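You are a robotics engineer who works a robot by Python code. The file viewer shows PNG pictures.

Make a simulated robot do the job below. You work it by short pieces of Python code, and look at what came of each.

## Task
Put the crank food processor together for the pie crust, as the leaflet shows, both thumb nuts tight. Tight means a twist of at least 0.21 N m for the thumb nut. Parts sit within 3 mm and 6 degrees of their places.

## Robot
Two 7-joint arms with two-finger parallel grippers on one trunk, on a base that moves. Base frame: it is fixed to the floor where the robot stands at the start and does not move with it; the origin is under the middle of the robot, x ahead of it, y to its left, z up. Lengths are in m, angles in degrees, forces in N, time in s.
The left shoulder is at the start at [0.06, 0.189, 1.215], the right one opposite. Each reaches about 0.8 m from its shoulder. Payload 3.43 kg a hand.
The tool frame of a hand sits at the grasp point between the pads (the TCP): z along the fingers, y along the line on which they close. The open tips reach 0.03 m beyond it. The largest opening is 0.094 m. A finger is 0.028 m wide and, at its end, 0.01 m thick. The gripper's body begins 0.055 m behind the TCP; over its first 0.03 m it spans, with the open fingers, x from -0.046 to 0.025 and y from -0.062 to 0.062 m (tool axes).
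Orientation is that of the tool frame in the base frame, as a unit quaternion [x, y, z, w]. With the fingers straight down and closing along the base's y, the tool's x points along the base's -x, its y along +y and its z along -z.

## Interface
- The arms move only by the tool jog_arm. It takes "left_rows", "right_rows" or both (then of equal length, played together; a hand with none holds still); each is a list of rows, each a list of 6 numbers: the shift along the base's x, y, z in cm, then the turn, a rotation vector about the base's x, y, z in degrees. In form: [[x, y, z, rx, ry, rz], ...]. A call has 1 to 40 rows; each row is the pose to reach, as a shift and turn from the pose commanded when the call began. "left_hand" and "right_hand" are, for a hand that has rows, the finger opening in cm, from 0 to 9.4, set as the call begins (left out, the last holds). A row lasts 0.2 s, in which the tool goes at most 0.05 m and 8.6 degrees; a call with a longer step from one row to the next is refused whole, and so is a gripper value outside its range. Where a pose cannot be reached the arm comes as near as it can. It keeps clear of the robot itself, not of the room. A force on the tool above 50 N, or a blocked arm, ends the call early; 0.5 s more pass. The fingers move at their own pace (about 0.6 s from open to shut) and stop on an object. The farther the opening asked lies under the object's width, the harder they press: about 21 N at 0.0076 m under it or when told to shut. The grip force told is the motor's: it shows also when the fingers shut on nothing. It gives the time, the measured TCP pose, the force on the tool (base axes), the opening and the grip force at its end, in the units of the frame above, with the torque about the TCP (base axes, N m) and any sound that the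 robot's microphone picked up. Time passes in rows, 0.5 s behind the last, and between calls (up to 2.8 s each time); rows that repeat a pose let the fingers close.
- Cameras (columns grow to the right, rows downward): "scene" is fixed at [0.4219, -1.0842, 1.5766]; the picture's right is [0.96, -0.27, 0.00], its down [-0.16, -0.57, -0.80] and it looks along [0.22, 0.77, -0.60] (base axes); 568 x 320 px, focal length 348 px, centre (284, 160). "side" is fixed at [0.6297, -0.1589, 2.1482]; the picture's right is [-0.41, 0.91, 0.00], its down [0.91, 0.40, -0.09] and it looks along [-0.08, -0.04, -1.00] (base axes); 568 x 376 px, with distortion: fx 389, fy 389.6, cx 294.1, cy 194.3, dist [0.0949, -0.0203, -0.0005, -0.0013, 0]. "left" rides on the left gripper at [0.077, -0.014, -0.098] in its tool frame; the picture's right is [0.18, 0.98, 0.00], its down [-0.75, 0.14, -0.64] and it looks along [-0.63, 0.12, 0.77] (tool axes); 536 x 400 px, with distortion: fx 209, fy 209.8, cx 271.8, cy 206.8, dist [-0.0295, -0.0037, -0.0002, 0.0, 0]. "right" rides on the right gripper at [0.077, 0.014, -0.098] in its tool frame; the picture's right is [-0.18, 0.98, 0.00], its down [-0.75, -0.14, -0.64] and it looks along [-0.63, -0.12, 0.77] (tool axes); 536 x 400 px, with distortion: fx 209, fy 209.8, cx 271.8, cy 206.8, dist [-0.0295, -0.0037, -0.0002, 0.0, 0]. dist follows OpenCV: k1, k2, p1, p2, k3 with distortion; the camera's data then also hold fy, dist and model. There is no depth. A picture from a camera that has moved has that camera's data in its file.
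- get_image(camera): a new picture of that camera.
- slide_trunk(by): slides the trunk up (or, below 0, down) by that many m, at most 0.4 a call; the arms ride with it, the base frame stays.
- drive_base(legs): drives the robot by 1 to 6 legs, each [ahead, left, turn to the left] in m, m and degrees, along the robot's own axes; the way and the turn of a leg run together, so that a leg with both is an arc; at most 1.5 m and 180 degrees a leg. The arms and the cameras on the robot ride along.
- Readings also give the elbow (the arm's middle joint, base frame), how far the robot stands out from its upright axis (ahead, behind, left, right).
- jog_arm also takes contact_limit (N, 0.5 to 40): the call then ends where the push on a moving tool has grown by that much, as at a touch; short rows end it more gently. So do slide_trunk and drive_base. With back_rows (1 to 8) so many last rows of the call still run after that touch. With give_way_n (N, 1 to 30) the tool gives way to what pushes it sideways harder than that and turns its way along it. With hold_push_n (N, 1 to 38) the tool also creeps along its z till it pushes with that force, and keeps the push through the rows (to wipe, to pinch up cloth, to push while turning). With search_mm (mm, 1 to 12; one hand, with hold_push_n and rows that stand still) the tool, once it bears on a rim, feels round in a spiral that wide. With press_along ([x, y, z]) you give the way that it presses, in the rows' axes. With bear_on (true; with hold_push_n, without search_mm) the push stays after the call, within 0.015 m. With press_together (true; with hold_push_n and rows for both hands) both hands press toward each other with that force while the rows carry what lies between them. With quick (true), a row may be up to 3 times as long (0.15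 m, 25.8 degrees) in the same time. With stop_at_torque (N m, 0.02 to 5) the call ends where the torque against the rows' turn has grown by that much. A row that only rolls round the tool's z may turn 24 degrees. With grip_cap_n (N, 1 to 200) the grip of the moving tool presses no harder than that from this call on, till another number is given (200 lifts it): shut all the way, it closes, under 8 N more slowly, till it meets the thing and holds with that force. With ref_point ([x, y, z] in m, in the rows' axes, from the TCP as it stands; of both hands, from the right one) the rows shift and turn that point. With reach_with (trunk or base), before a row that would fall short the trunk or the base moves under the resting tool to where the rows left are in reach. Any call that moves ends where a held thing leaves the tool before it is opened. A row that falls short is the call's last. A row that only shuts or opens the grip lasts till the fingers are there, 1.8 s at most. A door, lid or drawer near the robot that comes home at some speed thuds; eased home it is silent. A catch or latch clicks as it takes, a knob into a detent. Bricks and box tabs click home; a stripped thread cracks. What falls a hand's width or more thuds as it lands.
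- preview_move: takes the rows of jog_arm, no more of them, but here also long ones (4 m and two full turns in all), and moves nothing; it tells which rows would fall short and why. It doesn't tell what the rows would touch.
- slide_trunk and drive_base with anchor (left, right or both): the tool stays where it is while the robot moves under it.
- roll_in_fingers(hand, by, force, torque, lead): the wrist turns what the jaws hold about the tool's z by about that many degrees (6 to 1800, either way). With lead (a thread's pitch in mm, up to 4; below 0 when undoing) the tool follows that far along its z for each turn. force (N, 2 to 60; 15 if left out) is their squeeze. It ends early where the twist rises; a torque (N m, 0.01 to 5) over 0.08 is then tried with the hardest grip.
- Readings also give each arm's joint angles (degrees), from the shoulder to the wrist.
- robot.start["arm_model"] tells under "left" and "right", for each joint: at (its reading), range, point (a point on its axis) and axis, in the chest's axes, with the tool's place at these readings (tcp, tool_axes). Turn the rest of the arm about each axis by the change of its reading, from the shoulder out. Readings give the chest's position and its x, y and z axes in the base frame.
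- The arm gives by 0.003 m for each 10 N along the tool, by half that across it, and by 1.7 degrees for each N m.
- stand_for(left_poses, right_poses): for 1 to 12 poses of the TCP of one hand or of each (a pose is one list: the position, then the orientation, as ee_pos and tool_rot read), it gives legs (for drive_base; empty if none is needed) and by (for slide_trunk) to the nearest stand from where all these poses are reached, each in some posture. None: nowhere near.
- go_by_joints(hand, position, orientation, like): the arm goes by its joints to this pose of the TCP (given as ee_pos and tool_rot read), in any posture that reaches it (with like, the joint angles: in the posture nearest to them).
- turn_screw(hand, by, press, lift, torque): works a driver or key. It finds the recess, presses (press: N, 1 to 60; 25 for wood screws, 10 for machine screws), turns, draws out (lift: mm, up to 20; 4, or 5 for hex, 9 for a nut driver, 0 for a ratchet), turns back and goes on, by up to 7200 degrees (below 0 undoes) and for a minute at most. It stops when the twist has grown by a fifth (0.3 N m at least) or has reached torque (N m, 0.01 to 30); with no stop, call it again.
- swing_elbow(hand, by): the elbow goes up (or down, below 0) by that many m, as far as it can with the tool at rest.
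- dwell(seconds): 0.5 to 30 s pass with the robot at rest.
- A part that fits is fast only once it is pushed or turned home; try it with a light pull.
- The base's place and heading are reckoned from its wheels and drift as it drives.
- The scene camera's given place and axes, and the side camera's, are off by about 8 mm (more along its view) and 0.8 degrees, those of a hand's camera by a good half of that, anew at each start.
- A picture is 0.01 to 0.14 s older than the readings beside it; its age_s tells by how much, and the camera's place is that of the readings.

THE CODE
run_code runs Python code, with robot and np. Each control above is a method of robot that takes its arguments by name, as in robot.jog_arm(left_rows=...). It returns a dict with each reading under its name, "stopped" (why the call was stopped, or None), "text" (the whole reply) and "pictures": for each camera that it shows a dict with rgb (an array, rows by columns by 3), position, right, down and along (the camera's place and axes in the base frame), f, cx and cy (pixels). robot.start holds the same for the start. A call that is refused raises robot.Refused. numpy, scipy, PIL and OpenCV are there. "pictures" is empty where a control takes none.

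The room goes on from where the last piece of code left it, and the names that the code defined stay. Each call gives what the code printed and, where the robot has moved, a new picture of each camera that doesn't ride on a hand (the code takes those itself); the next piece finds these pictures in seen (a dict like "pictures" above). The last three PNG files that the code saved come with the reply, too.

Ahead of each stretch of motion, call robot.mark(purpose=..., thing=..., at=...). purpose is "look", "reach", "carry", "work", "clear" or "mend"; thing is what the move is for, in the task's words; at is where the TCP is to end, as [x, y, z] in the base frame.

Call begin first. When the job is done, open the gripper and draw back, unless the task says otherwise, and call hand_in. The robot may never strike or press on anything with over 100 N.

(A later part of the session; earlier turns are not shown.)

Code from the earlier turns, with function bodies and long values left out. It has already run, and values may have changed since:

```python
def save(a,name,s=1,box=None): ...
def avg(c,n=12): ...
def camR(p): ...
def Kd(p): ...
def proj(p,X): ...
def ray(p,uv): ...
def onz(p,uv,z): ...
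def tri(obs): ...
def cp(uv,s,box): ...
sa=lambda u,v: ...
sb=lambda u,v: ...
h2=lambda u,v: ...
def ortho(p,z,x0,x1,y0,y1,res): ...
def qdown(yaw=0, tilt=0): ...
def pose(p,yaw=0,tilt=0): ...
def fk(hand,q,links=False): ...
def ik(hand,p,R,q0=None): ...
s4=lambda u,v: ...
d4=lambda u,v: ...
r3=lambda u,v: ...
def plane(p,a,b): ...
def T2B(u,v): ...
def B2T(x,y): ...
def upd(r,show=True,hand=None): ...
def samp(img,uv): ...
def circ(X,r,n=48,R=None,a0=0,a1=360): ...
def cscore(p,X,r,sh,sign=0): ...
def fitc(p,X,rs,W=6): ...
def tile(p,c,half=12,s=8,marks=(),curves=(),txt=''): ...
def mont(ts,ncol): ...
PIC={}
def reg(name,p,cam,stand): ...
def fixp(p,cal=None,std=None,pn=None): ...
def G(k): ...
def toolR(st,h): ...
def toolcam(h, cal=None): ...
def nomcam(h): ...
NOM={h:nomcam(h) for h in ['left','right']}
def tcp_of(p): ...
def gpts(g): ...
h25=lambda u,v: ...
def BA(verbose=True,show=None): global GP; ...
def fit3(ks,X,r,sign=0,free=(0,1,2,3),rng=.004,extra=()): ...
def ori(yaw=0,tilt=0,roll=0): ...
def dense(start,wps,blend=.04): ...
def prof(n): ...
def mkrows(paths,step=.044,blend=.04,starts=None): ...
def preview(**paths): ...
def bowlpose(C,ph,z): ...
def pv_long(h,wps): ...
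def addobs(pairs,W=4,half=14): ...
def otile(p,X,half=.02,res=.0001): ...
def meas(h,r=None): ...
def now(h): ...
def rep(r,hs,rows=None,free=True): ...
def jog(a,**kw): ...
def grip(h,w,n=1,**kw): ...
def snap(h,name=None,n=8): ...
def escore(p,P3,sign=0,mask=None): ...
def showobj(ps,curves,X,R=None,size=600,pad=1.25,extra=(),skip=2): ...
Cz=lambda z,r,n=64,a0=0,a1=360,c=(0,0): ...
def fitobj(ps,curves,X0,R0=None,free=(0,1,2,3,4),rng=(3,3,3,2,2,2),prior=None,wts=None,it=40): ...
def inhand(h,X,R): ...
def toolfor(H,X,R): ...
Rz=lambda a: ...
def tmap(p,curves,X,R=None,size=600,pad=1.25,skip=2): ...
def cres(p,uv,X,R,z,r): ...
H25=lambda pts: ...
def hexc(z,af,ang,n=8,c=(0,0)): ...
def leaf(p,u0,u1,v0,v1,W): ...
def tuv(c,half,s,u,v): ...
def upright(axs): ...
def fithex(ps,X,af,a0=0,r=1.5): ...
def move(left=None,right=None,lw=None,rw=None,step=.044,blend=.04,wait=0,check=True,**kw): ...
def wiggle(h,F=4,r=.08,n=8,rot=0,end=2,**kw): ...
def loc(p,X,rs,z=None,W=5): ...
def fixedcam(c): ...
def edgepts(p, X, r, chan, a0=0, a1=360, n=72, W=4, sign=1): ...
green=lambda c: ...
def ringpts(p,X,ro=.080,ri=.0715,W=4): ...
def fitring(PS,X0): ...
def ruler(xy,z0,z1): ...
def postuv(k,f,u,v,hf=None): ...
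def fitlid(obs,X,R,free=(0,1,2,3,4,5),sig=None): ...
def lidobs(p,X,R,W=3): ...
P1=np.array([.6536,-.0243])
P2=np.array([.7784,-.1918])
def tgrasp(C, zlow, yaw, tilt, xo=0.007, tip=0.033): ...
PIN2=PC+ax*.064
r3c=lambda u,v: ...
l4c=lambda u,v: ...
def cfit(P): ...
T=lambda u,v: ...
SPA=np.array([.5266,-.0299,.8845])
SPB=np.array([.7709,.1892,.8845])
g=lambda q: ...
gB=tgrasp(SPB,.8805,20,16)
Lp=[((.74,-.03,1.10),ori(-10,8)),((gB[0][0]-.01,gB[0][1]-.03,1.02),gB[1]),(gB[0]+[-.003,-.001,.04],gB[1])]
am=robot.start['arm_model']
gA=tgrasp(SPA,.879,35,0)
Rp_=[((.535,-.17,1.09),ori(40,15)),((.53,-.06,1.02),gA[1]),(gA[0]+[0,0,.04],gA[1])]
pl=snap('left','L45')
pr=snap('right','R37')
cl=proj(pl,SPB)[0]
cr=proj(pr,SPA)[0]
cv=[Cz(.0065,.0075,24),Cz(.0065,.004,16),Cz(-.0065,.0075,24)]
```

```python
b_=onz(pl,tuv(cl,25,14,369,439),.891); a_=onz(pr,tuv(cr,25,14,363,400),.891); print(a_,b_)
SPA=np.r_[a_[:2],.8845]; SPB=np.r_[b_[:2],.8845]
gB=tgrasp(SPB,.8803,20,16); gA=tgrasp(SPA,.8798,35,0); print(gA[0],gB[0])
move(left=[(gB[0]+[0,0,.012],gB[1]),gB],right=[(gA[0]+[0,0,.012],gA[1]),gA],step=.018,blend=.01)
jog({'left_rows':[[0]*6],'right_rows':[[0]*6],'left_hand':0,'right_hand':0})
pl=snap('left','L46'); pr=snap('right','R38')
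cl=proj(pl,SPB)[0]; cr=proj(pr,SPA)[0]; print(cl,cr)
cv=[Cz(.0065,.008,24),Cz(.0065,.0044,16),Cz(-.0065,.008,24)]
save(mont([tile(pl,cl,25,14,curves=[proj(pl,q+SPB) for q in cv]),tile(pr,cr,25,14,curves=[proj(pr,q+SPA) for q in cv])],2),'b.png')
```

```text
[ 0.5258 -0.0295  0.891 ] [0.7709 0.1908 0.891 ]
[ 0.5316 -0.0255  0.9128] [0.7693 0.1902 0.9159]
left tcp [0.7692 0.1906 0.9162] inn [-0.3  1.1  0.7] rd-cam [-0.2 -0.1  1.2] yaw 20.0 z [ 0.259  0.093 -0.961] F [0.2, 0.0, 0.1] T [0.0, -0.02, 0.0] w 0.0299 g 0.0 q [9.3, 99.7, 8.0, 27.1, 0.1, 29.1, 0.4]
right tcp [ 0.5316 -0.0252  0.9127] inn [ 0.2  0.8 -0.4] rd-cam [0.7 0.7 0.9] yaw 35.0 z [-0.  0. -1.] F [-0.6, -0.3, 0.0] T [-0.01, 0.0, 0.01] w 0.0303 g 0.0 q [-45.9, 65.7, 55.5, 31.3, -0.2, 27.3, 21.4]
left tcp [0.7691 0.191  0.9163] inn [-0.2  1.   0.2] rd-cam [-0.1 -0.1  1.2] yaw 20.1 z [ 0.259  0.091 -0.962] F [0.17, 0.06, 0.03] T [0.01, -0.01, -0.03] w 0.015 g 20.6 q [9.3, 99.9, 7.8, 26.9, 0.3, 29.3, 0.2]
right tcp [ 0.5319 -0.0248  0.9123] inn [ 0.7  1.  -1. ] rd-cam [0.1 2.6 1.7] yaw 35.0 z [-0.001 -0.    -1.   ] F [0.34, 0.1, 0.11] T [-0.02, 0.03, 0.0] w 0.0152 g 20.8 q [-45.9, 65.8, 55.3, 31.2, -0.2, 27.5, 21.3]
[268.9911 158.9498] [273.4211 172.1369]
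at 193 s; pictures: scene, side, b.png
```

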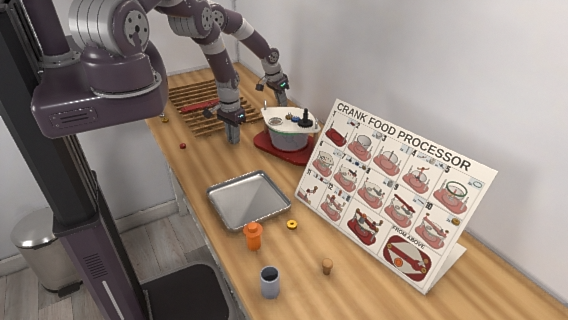

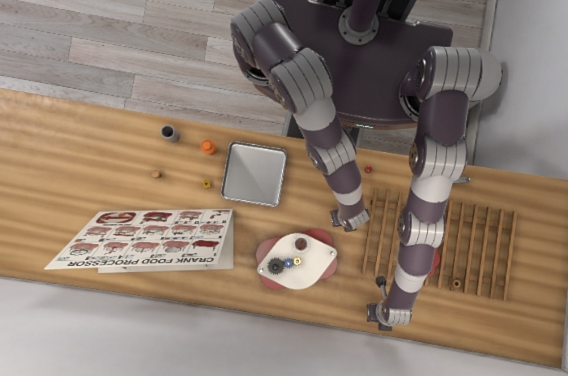

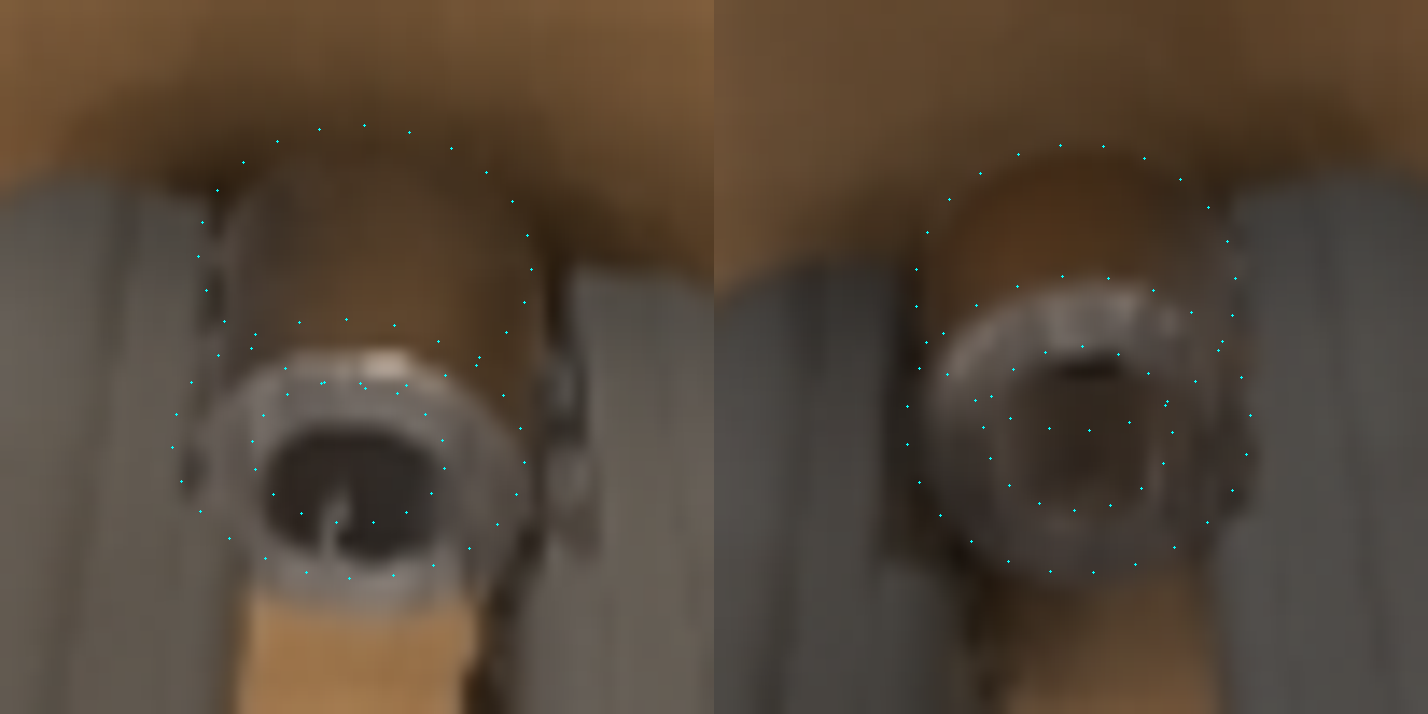

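```python
bB=onz(pl,tuv(cl,25,14,358,492),.891); bA=onz(pr,tuv(cr,25,14,368,438),.891); print(bB,bA)
HL=inhand('left',np.r_[bB[:2],.878],Rz(20)); HR=inhand('right',np.r_[bA[:2],.878],Rz(35))
hl=toolfor(HL,np.r_[P1[:2],1.0264+.022],Rz(5)); hr=toolfor(HR,np.r_[P2[:2],1.0264+.030],Rz(-40)); print(hl[0],hr[0])
tl_,Rl=now('left'); tr_,Rr=now('right')
Lp=[(tl_+[-.004,-.001,.05],Rl),((.735,.15,1.05),Rl),((.68,.06,1.095),hl[1]),hl]
Rp_=[(tr_+[0,0,.06],Rr),((.55,-.08,1.06),ori(28,0)),((.65,-.16,1.115),ori(5,0)),((.75,-.2,1.11),ori(-30,0)),hr]
r=preview(left=Lp,right=Rp_)
if 'every row' in r['text']:
    robot.mark(purpose='carry',thing='steel spacers',at=[float(x) for x in toolfor(HR,np.r_[P2[:2],.989],Rz(-40))[0]])
    move(left=Lp,right=Rp_)
    pl=snap('left','L47'); pr=snap('right','R39')
    def heldc(h,H): t,R=now(h); return t+R.apply(H[0])
    Xl=heldc('left',HL); Xr=heldc('right',HR); print(Xl,Xr)
    cl=proj(pl,Xl-[0,0,.008])[0]; cr=proj(pr,Xr-[0,0,.008])[0]; print(cl,cr)
    cv=[Cz(.013,.008,24),Cz(.013,.0044,16),Cz(0,.008,24)]
    save(mont([tile(pl,cl,40,9,curves=[proj(pl,q+Xl) for q in cv]+[proj(pl,circ(np.r_[P1[:2],1.0264],.003,12))]),tile(pr,cr,40,9,curves=[proj(pr,q+Xr) for q in cv]+[proj(pr,circ(np.r_[P2[:2],1.0264],.003,12))])],2),'b.png')
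```

```text
[0.7727 0.1923 0.891 ] [ 0.5261 -0.0292  0.891 ]
[ 0.6498 -0.0246  1.0867] [ 0.7841 -0.1963  1.0907]
every row is in reach
left tcp [ 0.6498 -0.0246  1.0865] inn [-0.1  0.1 -0.4] rd-cam [-0.  -1.1  0.6] yaw 5.1 z [ 0.275  0.022 -0.961] F [-0.4, 0.4, 0.9] T [0.01, 0.01, 0.0] w 0.015 g 21.2 q [-14.8, 23.8, 56.0, 77.8, -21.5, 6.8, 30.5]
right tcp [ 0.7842 -0.1963  1.0903] inn [ 0.2 -0.1 -0.9] rd-cam [-0.2  0.1  0.3] yaw -40.0 z [-0.001 -0.002 -1.   ] F [0.4, 0.4, -0.5] T [-0.05, 0.06, 0.01] w 0.0152 g 21.4 q [-9.9, 53.7, 36.1, 39.9, -0.3, 50.4, 60.5]
[ 0.6536 -0.0242  1.0483] [ 0.7785 -0.1919  1.056 ]
[270.8803 147.2973] [273.4759 162.5219]
at 197 s; pictures: scene, side, b.png
```

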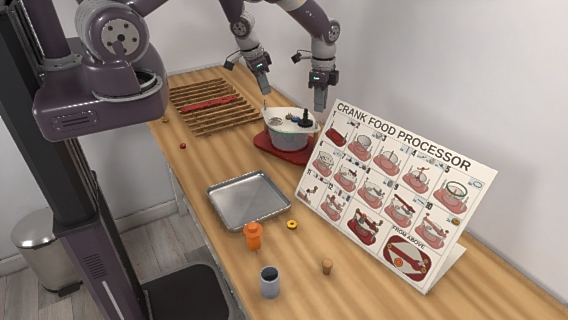

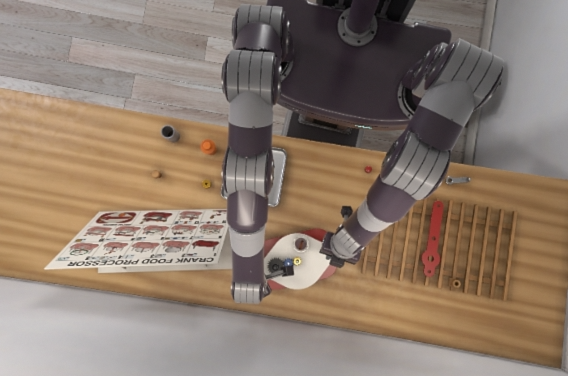

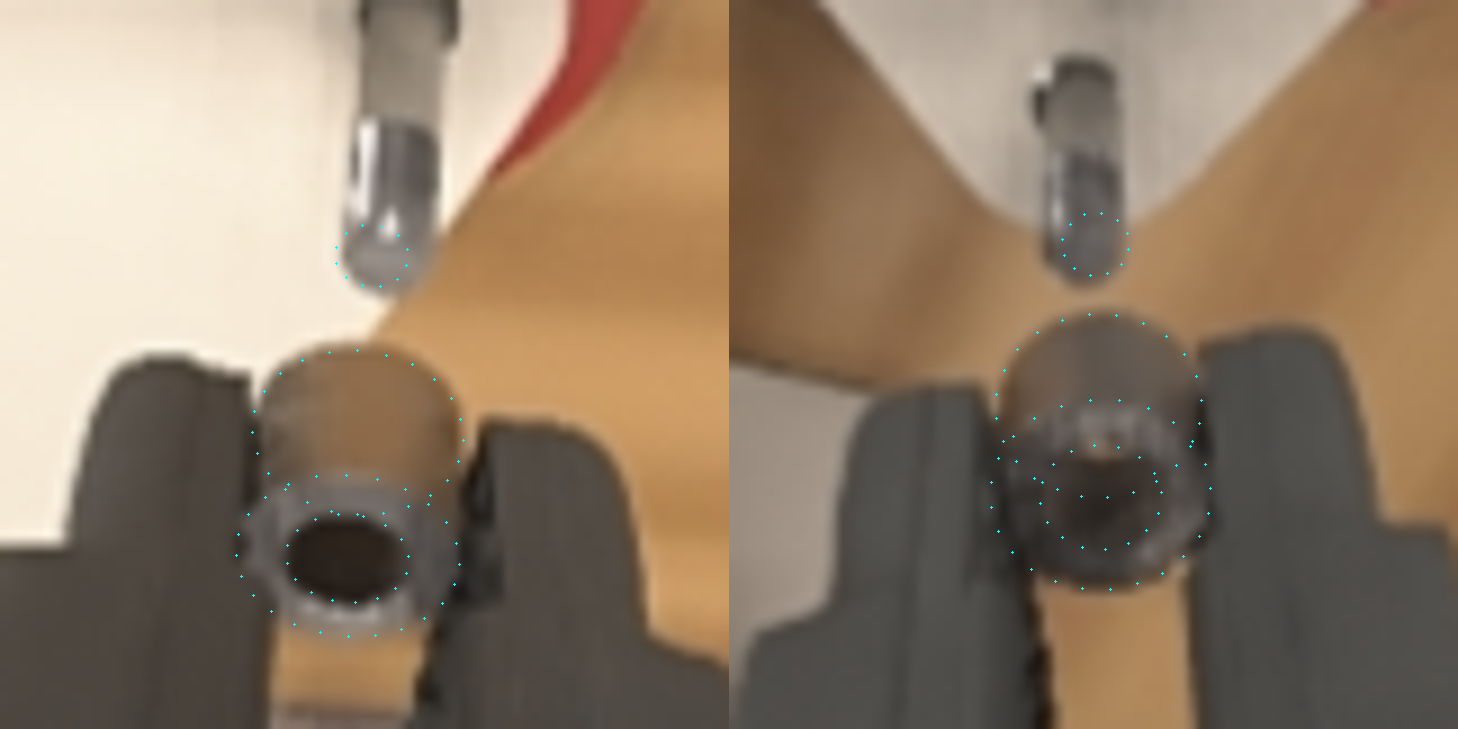

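```python
q1=onz(pl,tuv(cl,40,9,385,263),1.0264); q2=onz(pr,tuv(cr,40,9,357,255),1.0264); print(q1,q2)
Xl2=Xl-np.r_[.0006*np.cos(.1),.0006*np.sin(.1),0]; Xr2=Xr-np.r_[.0003*np.cos(-.7),.0003*np.sin(-.7),0]
dl=(q1-Xl2); dr=(q2-Xr2); print(dl,dr)
tl_,Rl=now('left'); tr_,Rr=now('right')
al=tl_+dl; ar=tr_+dr   # TCP when spacer bottom is at post top
move(left=[(al+[0,0,.012],Rl),(al+[0,0,.003],Rl)],right=[(ar+[0,0,.012],Rr),(ar+[0,0,.003],Rr)],step=.015,blend=.005)
r=move(left=[(al-[0,0,.037],Rl)],right=[(ar-[0,0,.037],Rr)],step=.005,contact_limit=5)
print(heldc('left',HL),heldc('right',HR))
pl=snap('left','L48'); pr=snap('right','R40')
save(mont([tile(pl,cl,40,9),tile(pr,cr,40,9)],2),'b.png')
```

```text
[ 0.6539 -0.023   1.0264] [ 0.7784 -0.1931  1.0264]
[ 0.0009  0.0013 -0.0219] [ 0.0002 -0.0014 -0.0296]
left tcp [ 0.6505 -0.0232  1.0677] inn [-0.5  0.2  0.2] rd-cam [-2.8 -2.   0.9] yaw 5.1 z [ 0.274  0.022 -0.962] F [-0.2, 0.3, 0.3] T [0.01, 0.02, 0.01] w 0.015 g 21.2 q [-14.5, 26.3, 59.0, 73.4, -23.7, 6.0, 32.6]
right tcp [ 0.7842 -0.1979  1.0636] inn [-0.4 -0.4 -0.1] rd-cam [0.4 1.2 0.2] yaw -40.1 z [-0.002 -0.003 -1.   ] F [0.5, 0.1, 0.6] T [0.01, 0.01, 0.0] w 0.0152 g 21.1 q [-9.8, 59.0, 32.7, 40.9, -0.3, 47.5, 60.5]
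left tcp [ 0.6508 -0.0235  1.0277] inn [ 0.3 -0.3  0.1] rd-cam [ 0.2 -0.1  1.8] yaw 5.1 z [ 0.275  0.022 -0.961] F [2.1, -0.2, 0.6] T [0.04, -0.08, -0.01] w 0.015 g 20.8 q [-14.6, 31.2, 65.8, 62.5, -27.8, 5.2, 36.7]
right tcp [ 0.7842 -0.1977  1.0238] inn [-0.3 -0.1  0.5] rd-cam [-0.7  1.8 -0.2] yaw -40.1 z [-0.001 -0.003 -1.   ] F [-0.3, -0.8, 1.8] T [0.04, -0.01, -0.01] w 0.0152 g 21.0 q [-9.7, 66.1, 30.9, 37.3, -0.2, 45.7, 60.4]
[ 0.6546 -0.0231  0.9895] [ 0.7785 -0.1934  0.9896]
at 201 s; pictures: scene, side, b.png
```

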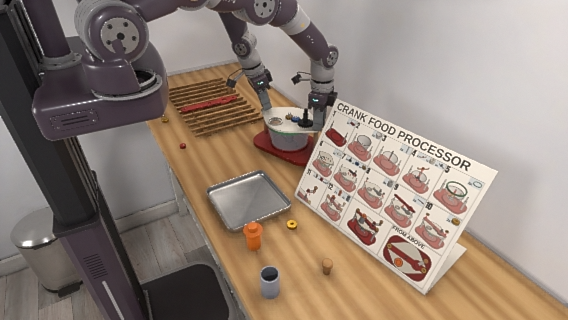

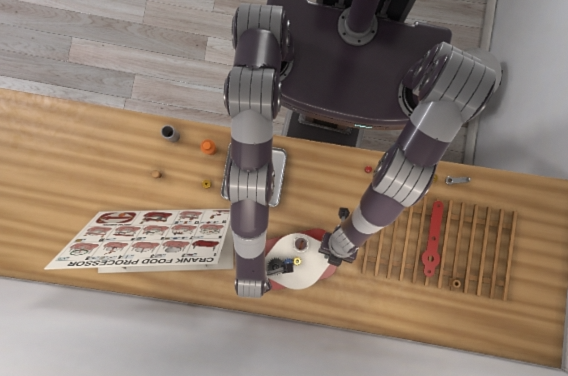

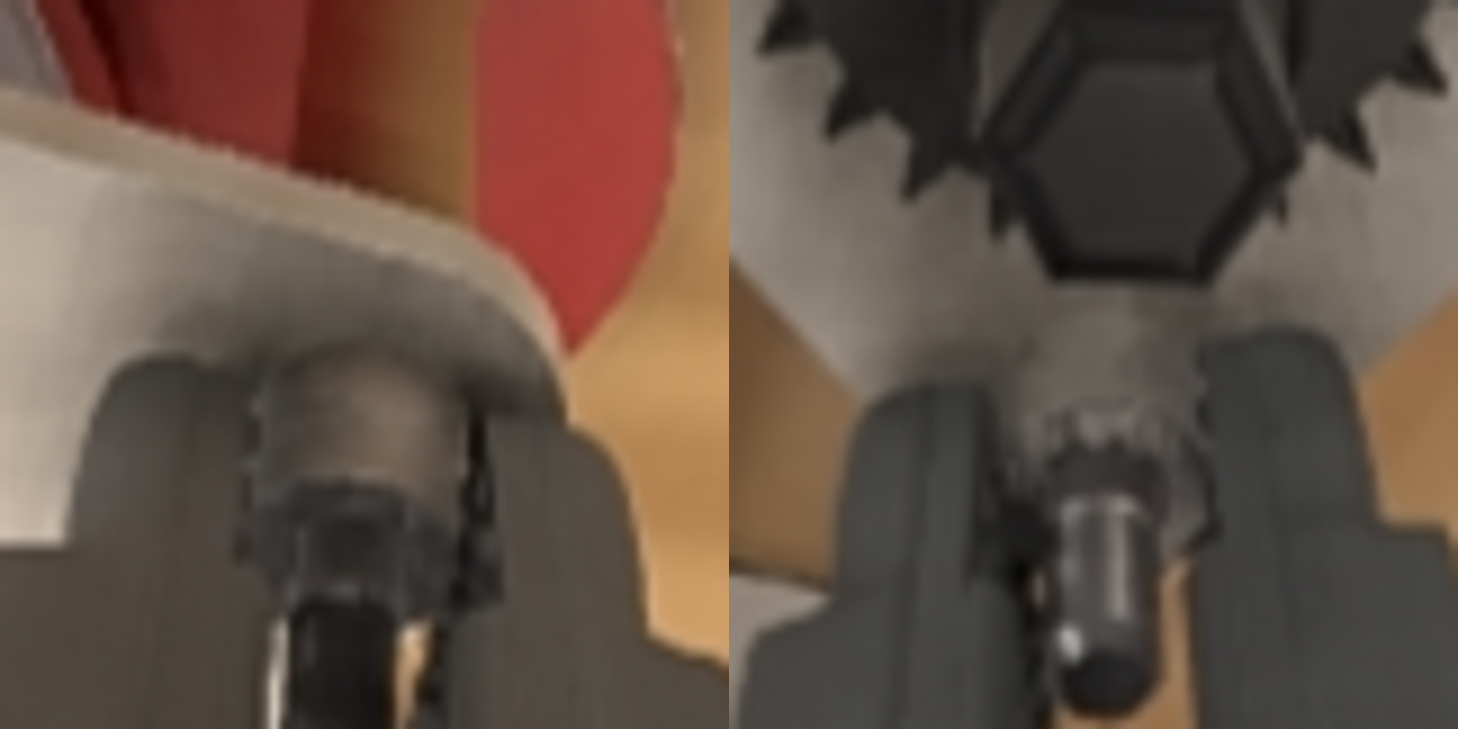

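```python
tl_,Rl=now('left'); tr_,Rr=now('right')
BRG=np.array([.4523,.2561]); NB=np.array([.6139,-.4729,.8845])
Lp=[(tl_+[-.004,0,.06],Rl),((.56,.12,1.07),ori(10,4)),((.465,.24,1.0),ori(13.8,0)),((BRG[0],BRG[1],.97),ori(13.8,0))]
Rp_=[(tr_+[0,0,.08],Rr),((.66,-.22,1.11),ori(-25,0)),((.58,-.33,1.05),ori(-15,0)),((NB[0],NB[1]+.015,.985),ori(-10,0)),((NB[0],NB[1],.955),ori(-10,0))]
r=preview(left=Lp,right=Rp_)
if 'every row' in r['text']:
    robot.mark(purpose='clear',thing='steel spacers',at=[float(x) for x in tr_+[0,0,.06]])
    move(left=[(tl_+[-.003,0,.045],Rl)],right=[(tr_+[0,0,.045],Rr)],lw=3.2,rw=3.0,wait=1,step=.025)
    pl=snap('left','L49'); pr=snap('right','R41')
    save(mont([tile(pl,proj(pl,np.r_[P1[:2],1.005])[0],40,9),tile(pr,proj(pr,np.r_[P2[:2],1.005])[0],40,9)],2),'a.png')
    robot.mark(purpose='reach',thing='bridge and thumb nut',at=[float(BRG[0]),float(BRG[1]),.924])
    Lp[0]=(tl_+[-.012,.012,.07],Rl)
    move(left=Lp,right=Rp_,lw=4.2,rw=4.4)
    pl=snap('left','L50'); pr=snap('right','R42')
    save(pl,'b.png',2); save(tile(pr,proj(pr,NB)[0],35,12),'c.png')
```

```text
every row is in reach
left tcp [ 0.6474 -0.0237  1.0725] inn [-0.9 -0.7 -0.6] rd-cam [ 0.7 -1.4  1.8] yaw 5.1 z [ 0.275  0.022 -0.961] F [-0.1, -0.5, 0.7] T [0.0, 0.01, 0.0] w 0.0319 g 0.1 q [-14.6, 25.0, 59.5, 74.1, -23.5, 6.1, 32.4]
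right tcp [ 0.7839 -0.1979  1.0683] inn [-0.7 -0.3 -1.3] rd-cam [-0.8 -1.  -0.7] yaw -40.0 z [-0.002 -0.002 -1.   ] F [-0.1, -0.7, 0.4] T [-0.01, 0.0, 0.01] w 0.0299 g 0.0 q [-9.7, 58.1, 32.6, 41.9, -0.2, 47.4, 60.0]
left tcp [0.4526 0.2554 0.97  ] inn [ 0.8 -1.7  0. ] rd-cam [-0.9 -0.2  1.5] yaw 13.7 z [ 0.001 -0.001 -1.   ] F [-0.3, 0.0, 0.3] T [0.02, -0.01, -0.01] w 0.0421 g 0.0 q [39.1, 64.0, 19.2, 97.0, -44.6, -0.3, 8.8]
right tcp [ 0.6135 -0.4729  0.9548] inn [-1.   0.1 -0.4] rd-cam [-0.4  0.1 -0.2] yaw -10.0 z [-0.     0.002 -1.   ] F [0.8, 0.1, 0.3] T [0.0, -0.03, -0.02] w 0.044 g 0.0 q [27.9, 44.5, 64.7, 61.1, 1.3, 9.8, -8.9]
at 205 s; pictures: scene, side, a.png, b.png, c.png
```

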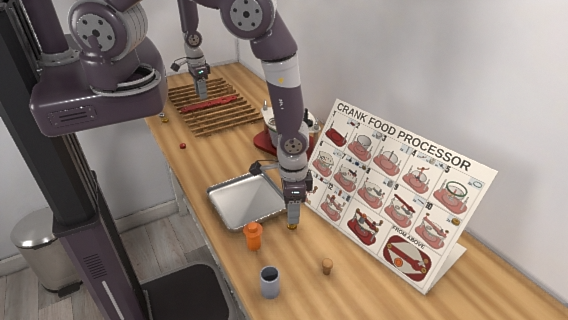

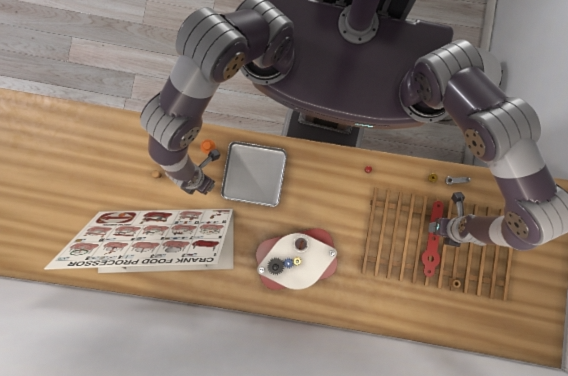

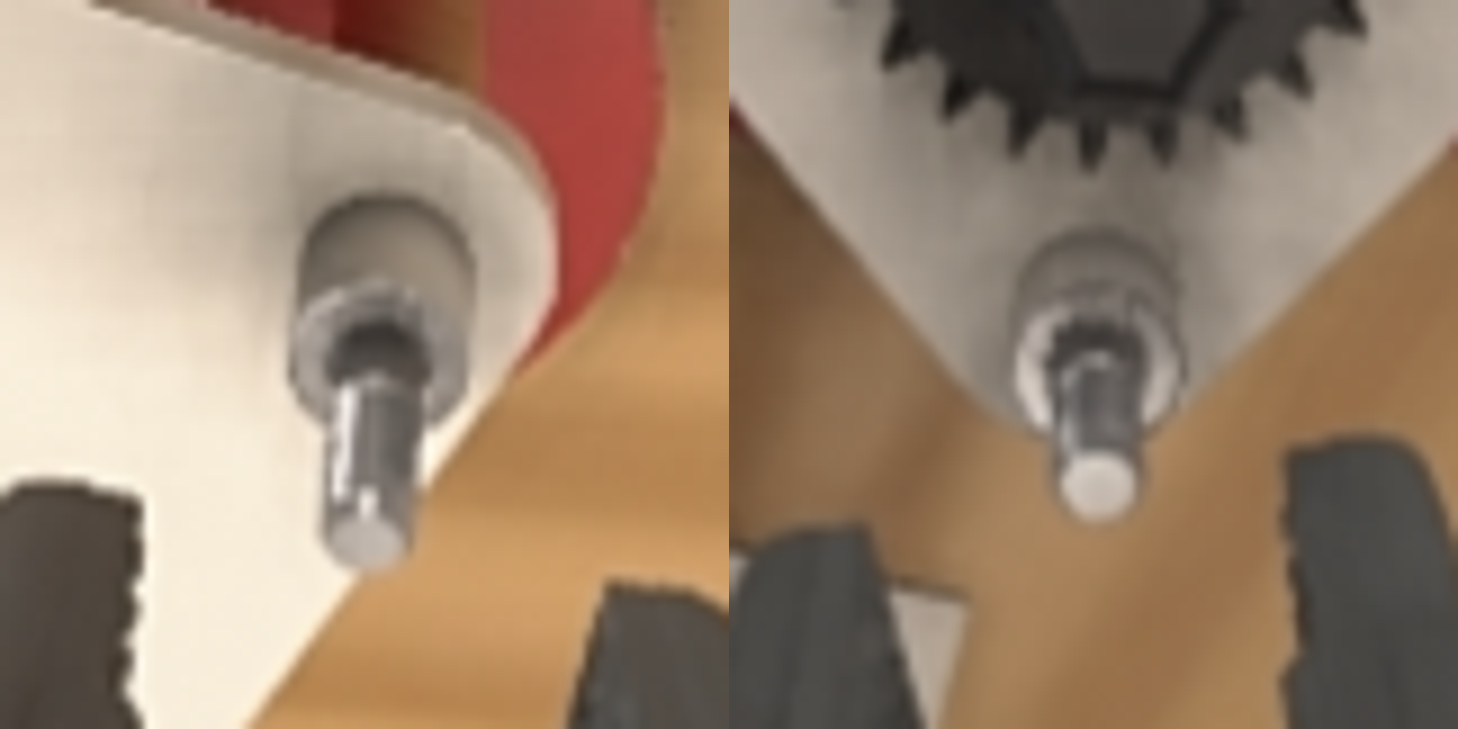

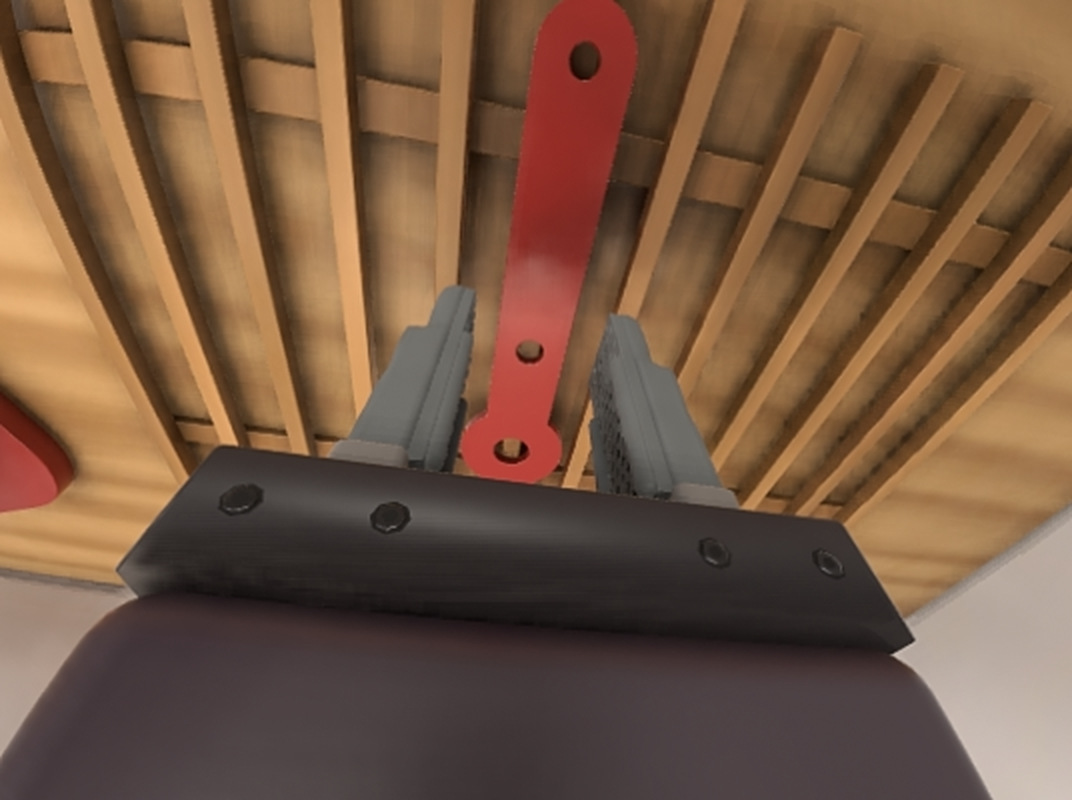

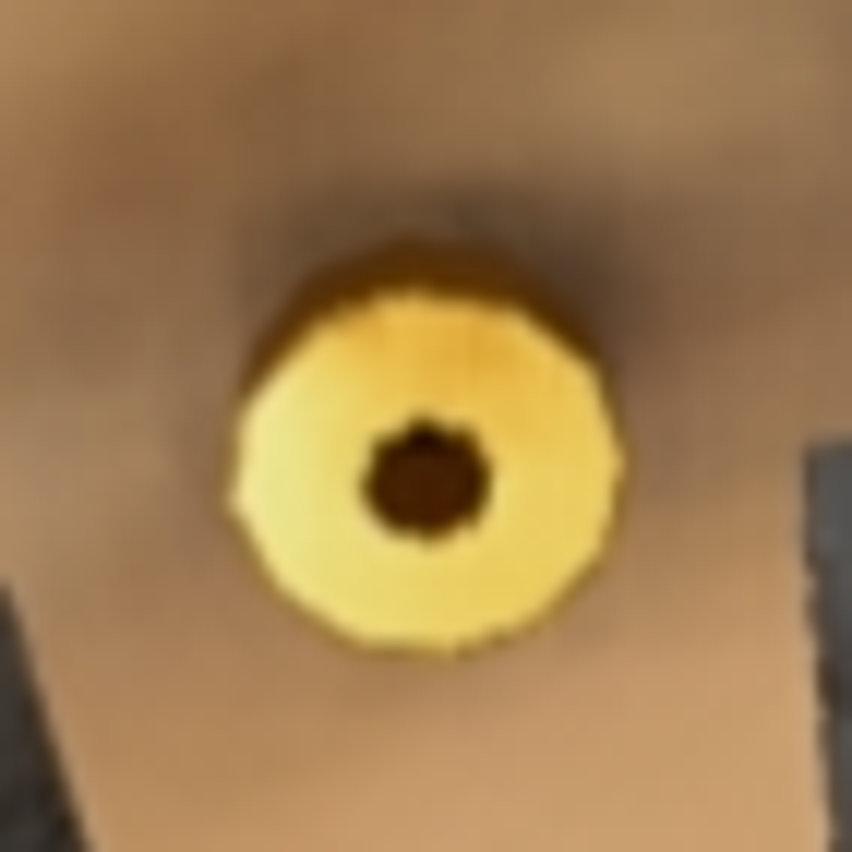

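```python
pl=G('L50'); pr=G('R42'); cN=proj(pr,NB)[0]
v=[(622,470),(595,372),(520,312),(410,288),(312,328),(243,405),(228,500),(275,590),(355,645),(452,657),(545,622),(605,555)]
for z in(.888,.890,.892):
    V=onz(pr,np.array([tuv(cN,35,12,*q) for q in v]),z); m=V.mean(0); print(z,m,np.linalg.norm(V-m,axis=1).mean(),onz(pr,tuv(cN,35,12,427,481),z))
print(np.round(np.degrees(np.arctan2(*(V-m)[:,1::-1].T)),1)%30)
for z in(.878,): print('bottom edge',onz(pr,tuv(cN,35,12,415,236),z))
ts=[]
for nm,X,r_ in(('br1',(.3797,.2378),.0049),('brc',(.4814,.2633),.0058),('brh',(.5439,.2783),.0098)):
    X=np.r_[X,.8985]; Y=loc(pl,X,[(r_,-1)],W=3); print(nm,Y); ts.append(tile(pl,proj(pl,X)[0],20,11,curves=[proj(pl,circ(Y,r_,24))]))
save(mont(ts,3),'a.png')
save(ortho(pl,.8985,.35,.6,.2,.32,.0002),'b.png')
```

```text
0.888 [ 0.6167 -0.4735  0.888 ] 0.014166903497536383 [ 0.6165 -0.4737  0.888 ]
0.89 [ 0.6157 -0.4732  0.89  ] 0.013992720005972464 [ 0.6155 -0.4734  0.89  ]
0.892 [ 0.6148 -0.4729  0.892 ] 0.013818536514408583 [ 0.6145 -0.473   0.892 ]
[13.6 16.  14.4 15.5 14.7 14.9 14.5 16.5 16.9 16.6 16.9 15.3]
bottom edge [ 0.6032 -0.4696  0.878 ]
br1 [0.3792 0.2385 0.8985]
brc [0.4815 0.2638 0.8985]
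brh [0.5438 0.279  0.8985]
at 205 s; pictures: a.png, b.png
```

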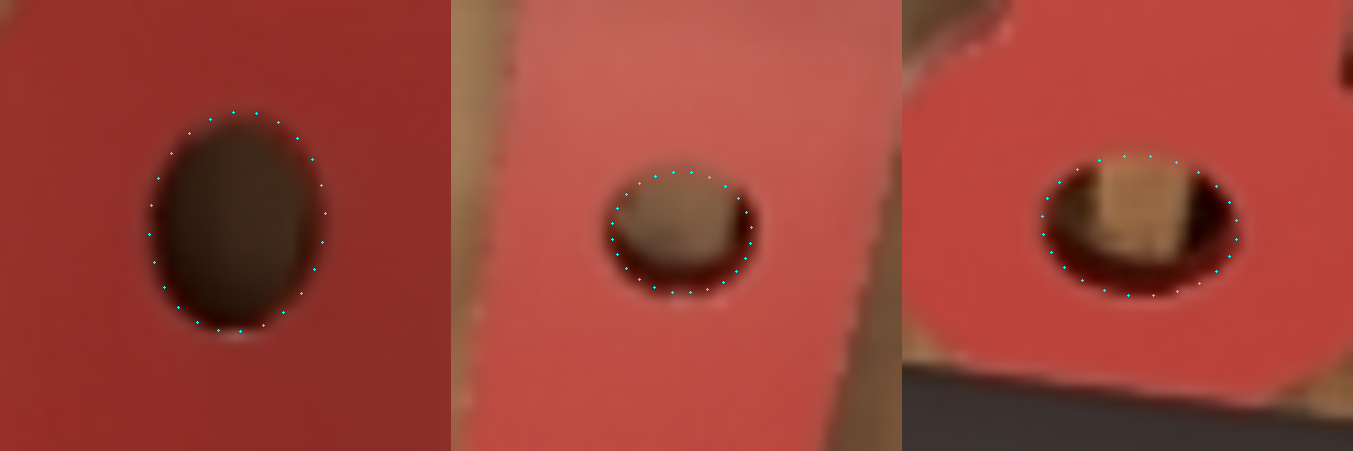

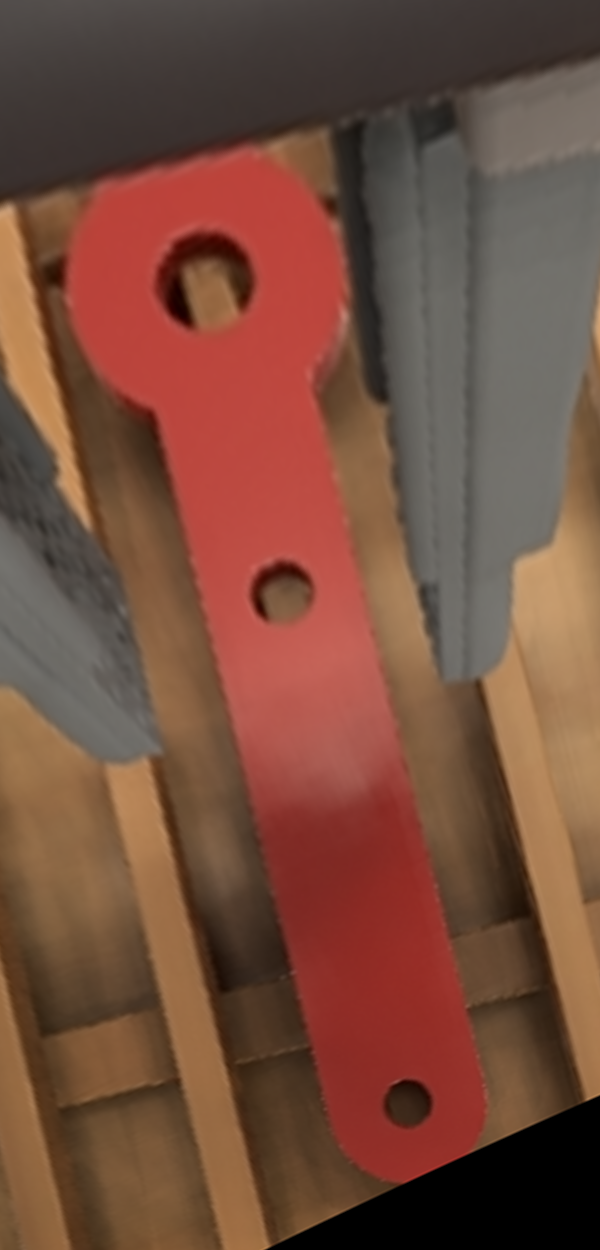

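```python
BRC=np.array([.4815,.2638,.8985]); BA_=13.85; u_=np.array([np.cos(np.radians(BA_)),np.sin(np.radians(BA_)),0])
gl=BRC-.029*u_; gl[2]=.9235
NB=np.array([.6161,-.4735,.884]); gr=np.r_[NB[:2],.9125]
r=preview(left=[(gl+[0,0,.015],ori(BA_)),(gl,ori(BA_))],right=[(gr+[0,0,.015],ori(.6)),(gr,ori(.6))])
move(left=[(gl+[0,0,.018],ori(BA_)),(gl,ori(BA_))],right=[(gr+[0,0,.018],ori(.6)),(gr,ori(.6))],step=.016,blend=.01,lw=3.85)
pr=snap('right','R43'); pl=snap('left','L51')
cN=proj(pr,NB)[0]
save(tile(pr,cN,35,12,curves=[proj(pr,circ(np.r_[NB[:2],.889],.014,24)),proj(pr,circ(np.r_[NB[:2],.889],.0045,12))]),'c.png'); save(pl,'b.png',2)
```

```text
every row is in reach
left tcp [0.4534 0.257  0.9231] inn [ 0.1  0.4 -1.1] rd-cam [-0.5 -0.2  1.5] yaw 13.7 z [-0.    -0.002 -1.   ] F [0.0, -0.4, -0.2] T [0.01, 0.01, 0.01] w 0.0389 g 0.1 q [39.1, 71.6, 21.5, 87.1, -44.1, -0.3, 8.3]
right tcp [ 0.6163 -0.4738  0.9127] inn [ 0.5 -0.7  0.6] rd-cam [2.  1.2 0.4] yaw 0.7 z [-0.001 -0.    -1.   ] F [1.0, -0.5, 0.5] T [0.01, -0.01, 0.01] w 0.044 g 0.0 q [27.7, 55.3, 61.7, 53.8, -0.1, 9.3, -18.1]
at 207 s; pictures: scene, side, c.png, b.png
```

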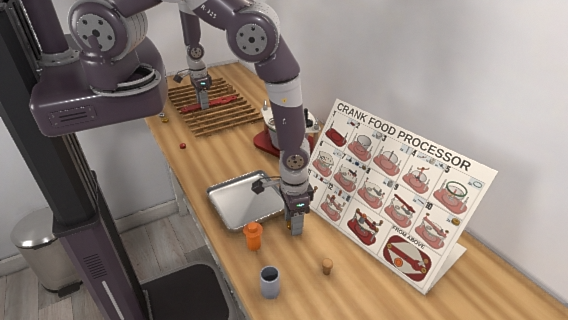

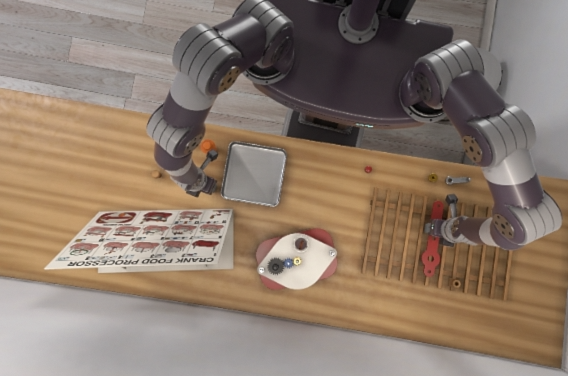

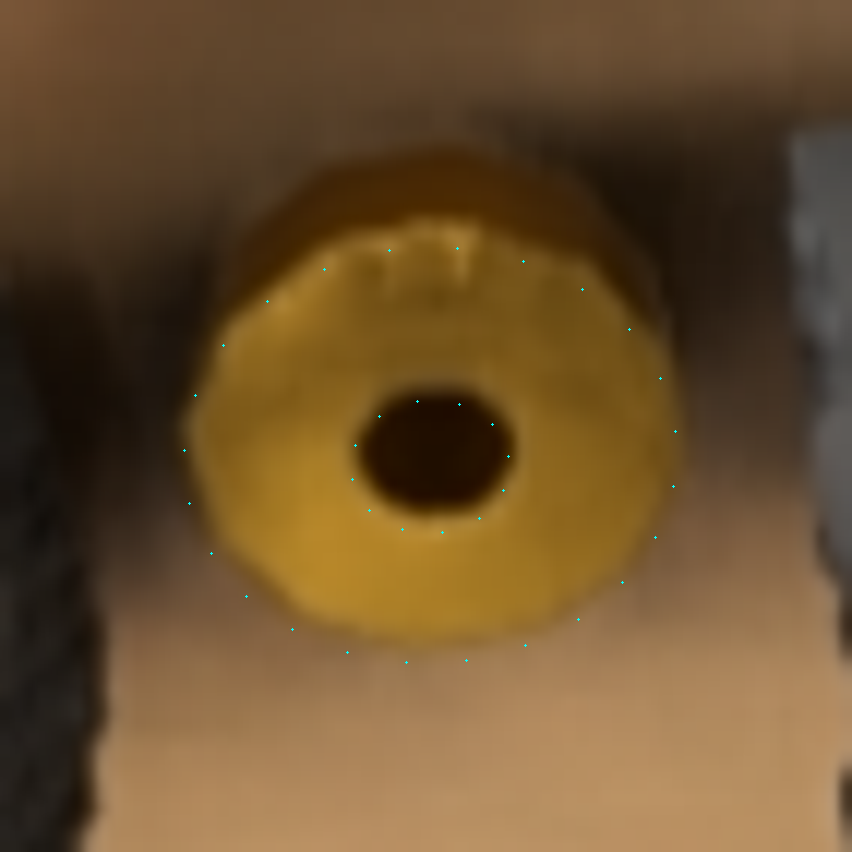

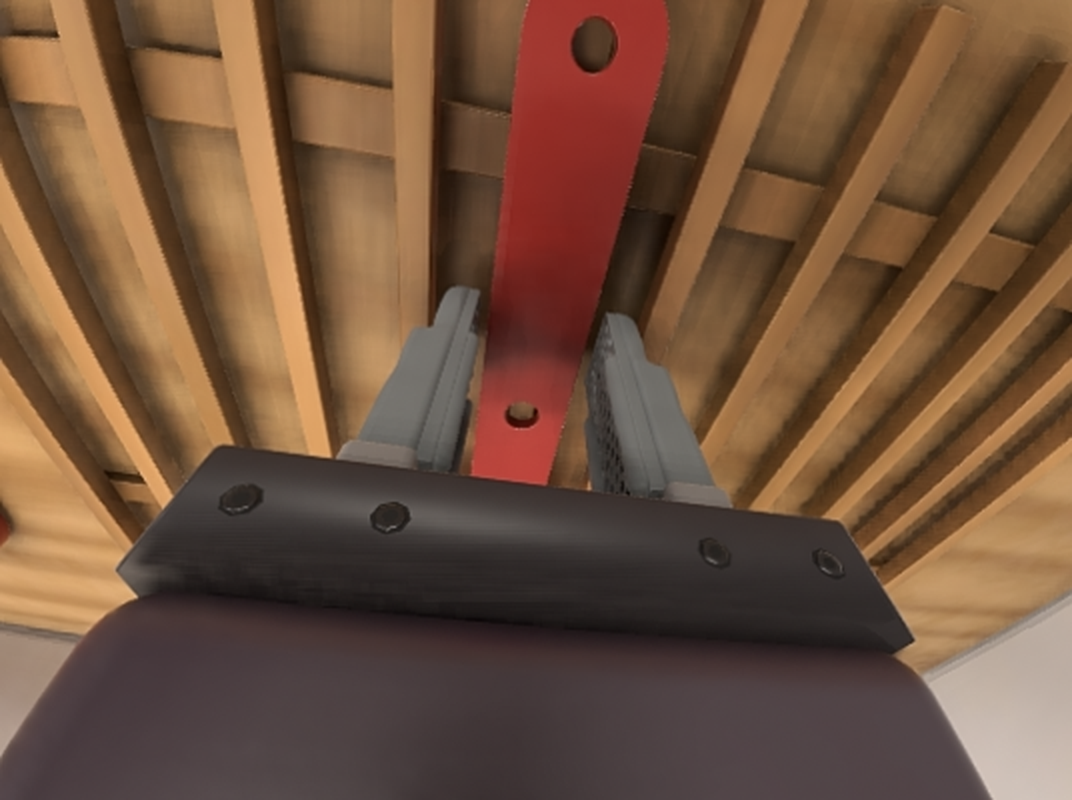

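```python
pa=G('R42'); pb=G('R43'); ca=proj(pa,np.array([.6139,-.4729,.8845]))[0]
print(tri([(pa,tuv(ca,35,12,427,481)),(pb,tuv(cN,35,12,437,449))]))
for z in(.886,.888): print(onz(pb,tuv(cN,35,12,437,449),z), np.linalg.norm(onz(pb,tuv(cN,35,12,184,425),z)-onz(pb,tuv(cN,35,12,686,455),z)))
print(onz(pb,tuv(cN,35,12,440,146),.878),onz(pb,tuv(cN,35,12,432,219),.887))
print(now('right')[0])
```

```text
(array([ 0.6172, -0.4736,  0.886 ]), [array([ 0.4, -0.4]), array([-0.5,  0.4])])
[ 0.6169 -0.4731  0.886 ] 0.029145958077843877
[ 0.6156 -0.473   0.888 ] 0.028670528819010842
[ 0.602  -0.4704  0.878 ] [ 0.6017 -0.471   0.887 ]
[ 0.6163 -0.4738  0.9127]
at 207 s; pictures: none, as the robot has not moved
```

```python
jog({'left_rows':[[0]*6],'right_rows':[[0]*6],'left_hand':0,'right_hand':0})
pr=snap('right','R44'); pl=snap('left','L52')
b1=loc(pl,[.3792,.2385,.8985],[(.0048,-1)],W=4); bc=loc(pl,BRC,[(.0062,-1)],W=3); print(b1,bc,np.linalg.norm(bc-b1),np.degrees(np.arctan2(*(bc-b1)[1::-1])))
p0=G('L51'); b10=loc(p0,[.3792,.2385,.8985],[(.0048,-1)],W=4); bc0=loc(p0,BRC,[(.0062,-1)],W=3); print(b10,bc0,np.linalg.norm(bc0-b10),np.degrees(np.arctan2(*(bc0-b10)[1::-1])))
save(mont([tile(pr,cN,35,8),tile(pl,proj(pl,b1)[0],22,12,curves=[proj(pl,circ(b1,.0048,24))]),tile(pl,proj(pl,bc)[0],22,12,curves=[proj(pl,circ(bc,.0062,24))])],3),'c.png')
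```

```text
left tcp [0.4533 0.2571 0.923 ] inn [-0.1  0.2 -0.2] rd-cam [-0.3  0.   0.9] yaw 13.9 z [ 0.    -0.003 -1.   ] F [-0.09, -0.13, 0.23] T [0.0, -0.08, 0.0] w 0.0314 g 21.2 q [39.2, 71.7, 21.2, 87.3, -43.9, -0.3, 8.5]
right tcp [ 0.6164 -0.474   0.9131] inn [ 0.2 -0.7  1. ] rd-cam [1.5 1.7 0.1] yaw 0.7 z [-0.    -0.002 -1.   ] F [0.21, 0.15, 0.48] T [-0.01, -0.02, -0.03] w 0.0263 g 20.9 q [27.7, 55.0, 62.0, 54.0, -0.4, 8.8, -17.7]
[0.379  0.239  0.8985] [0.4816 0.2637 0.8985] 0.10558070108050241 13.514656211031586
[0.3793 0.238  0.8985] [0.4818 0.2632 0.8985] 0.10554546519051561 13.810168813670188
at 208 s; pictures: scene, side, c.png
```

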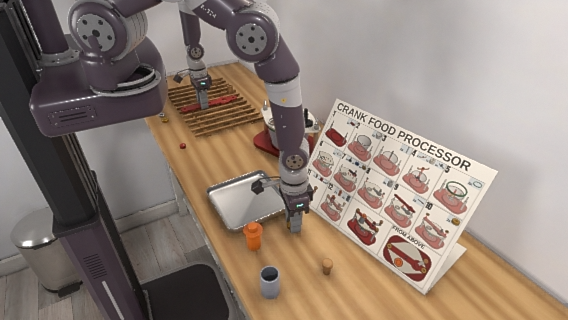

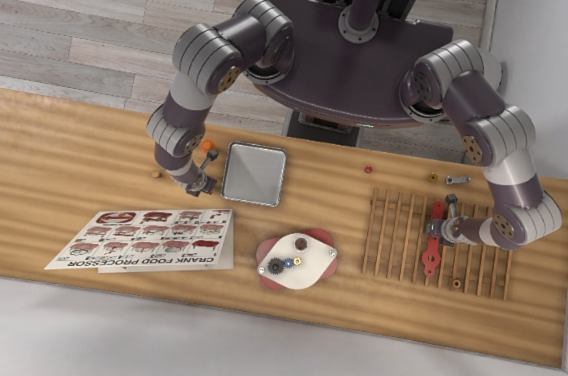

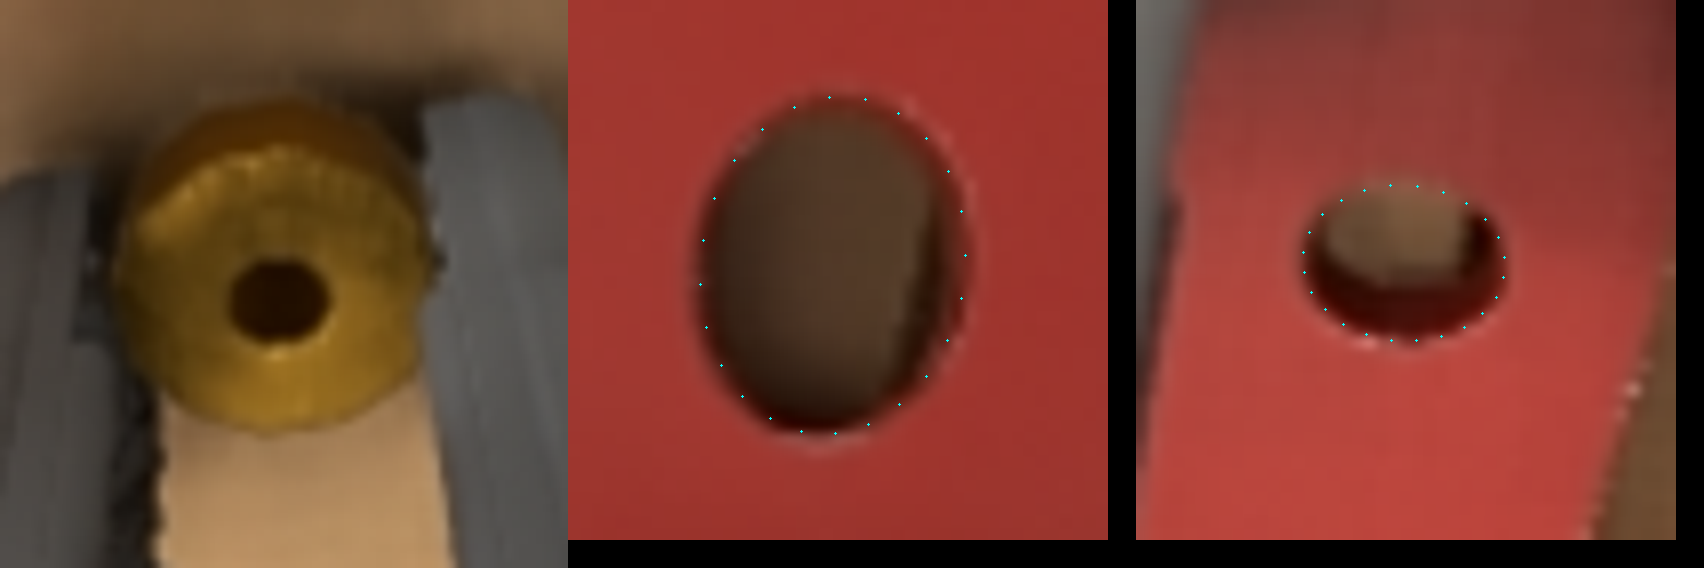

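```python
HBr=inhand('left',np.array([.4816,.2637,.8985]),Rz(13.52)); HN=inhand('right',np.array([.6166,-.4738,.878]),Rz(0.6))
PCm=np.array([.7160,-.1076]); PAm=-53.45
hb=toolfor(HBr,np.r_[PCm,1.064],Rz(PAm)); print(hb[0])
def vcam(h,t,R):
    p=dict(PIC['R44' if h=='right' else 'L52']); M=R.as_matrix(); Rc=camR(NOM[h])@M.T
    p.update(position=t+M@NOM[h]['position'],right=Rc[0],down=Rc[1],along=Rc[2],tcp=(t.copy(),R)); return fixp(p)
for yw in(20,24,28):
  for tl in(12,18):
    p=vcam('right',np.array([.65,-.26,1.11]),ori(yw,tl)); print(yw,tl,proj(p,[np.r_[P2[:2],1.0264],np.r_[P2[:2],1.04],np.r_[PIN2[:2],1.045]]).round().tolist())
tl_,Rl=now('left'); tr_,Rr=now('right')
Lp=[(tl_+[0,0,.06],Rl),((.52,.19,1.08),ori(0,0)),((.63,.03,1.105),ori(-40,0)),(hb[0]+[-.008,.012,.012],hb[1]),hb]
WR=(np.array([.65,-.26,1.11]),ori(24,15))
Rp_=[(tr_+[0,0,.05],Rr),((.595,-.38,1.04),ori(5,3)),((.62,-.29,1.10),ori(18,10)),WR]
r=preview(left=Lp,right=Rp_)
```

```text
[ 0.6989 -0.0842  1.0885]
20 12 [[305.0, 221.0], [306.0, 230.0], [337.0, 224.0]]
20 18 [[303.0, 208.0], [304.0, 217.0], [335.0, 212.0]]
24 12 [[297.0, 223.0], [298.0, 231.0], [329.0, 227.0]]
24 18 [[295.0, 210.0], [297.0, 218.0], [327.0, 214.0]]
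28 12 [[290.0, 224.0], [291.0, 232.0], [322.0, 229.0]]
28 18 [[288.0, 211.0], [289.0, 220.0], [320.0, 217.0]]
every row is in reach
at 208 s; pictures: scene, side
```

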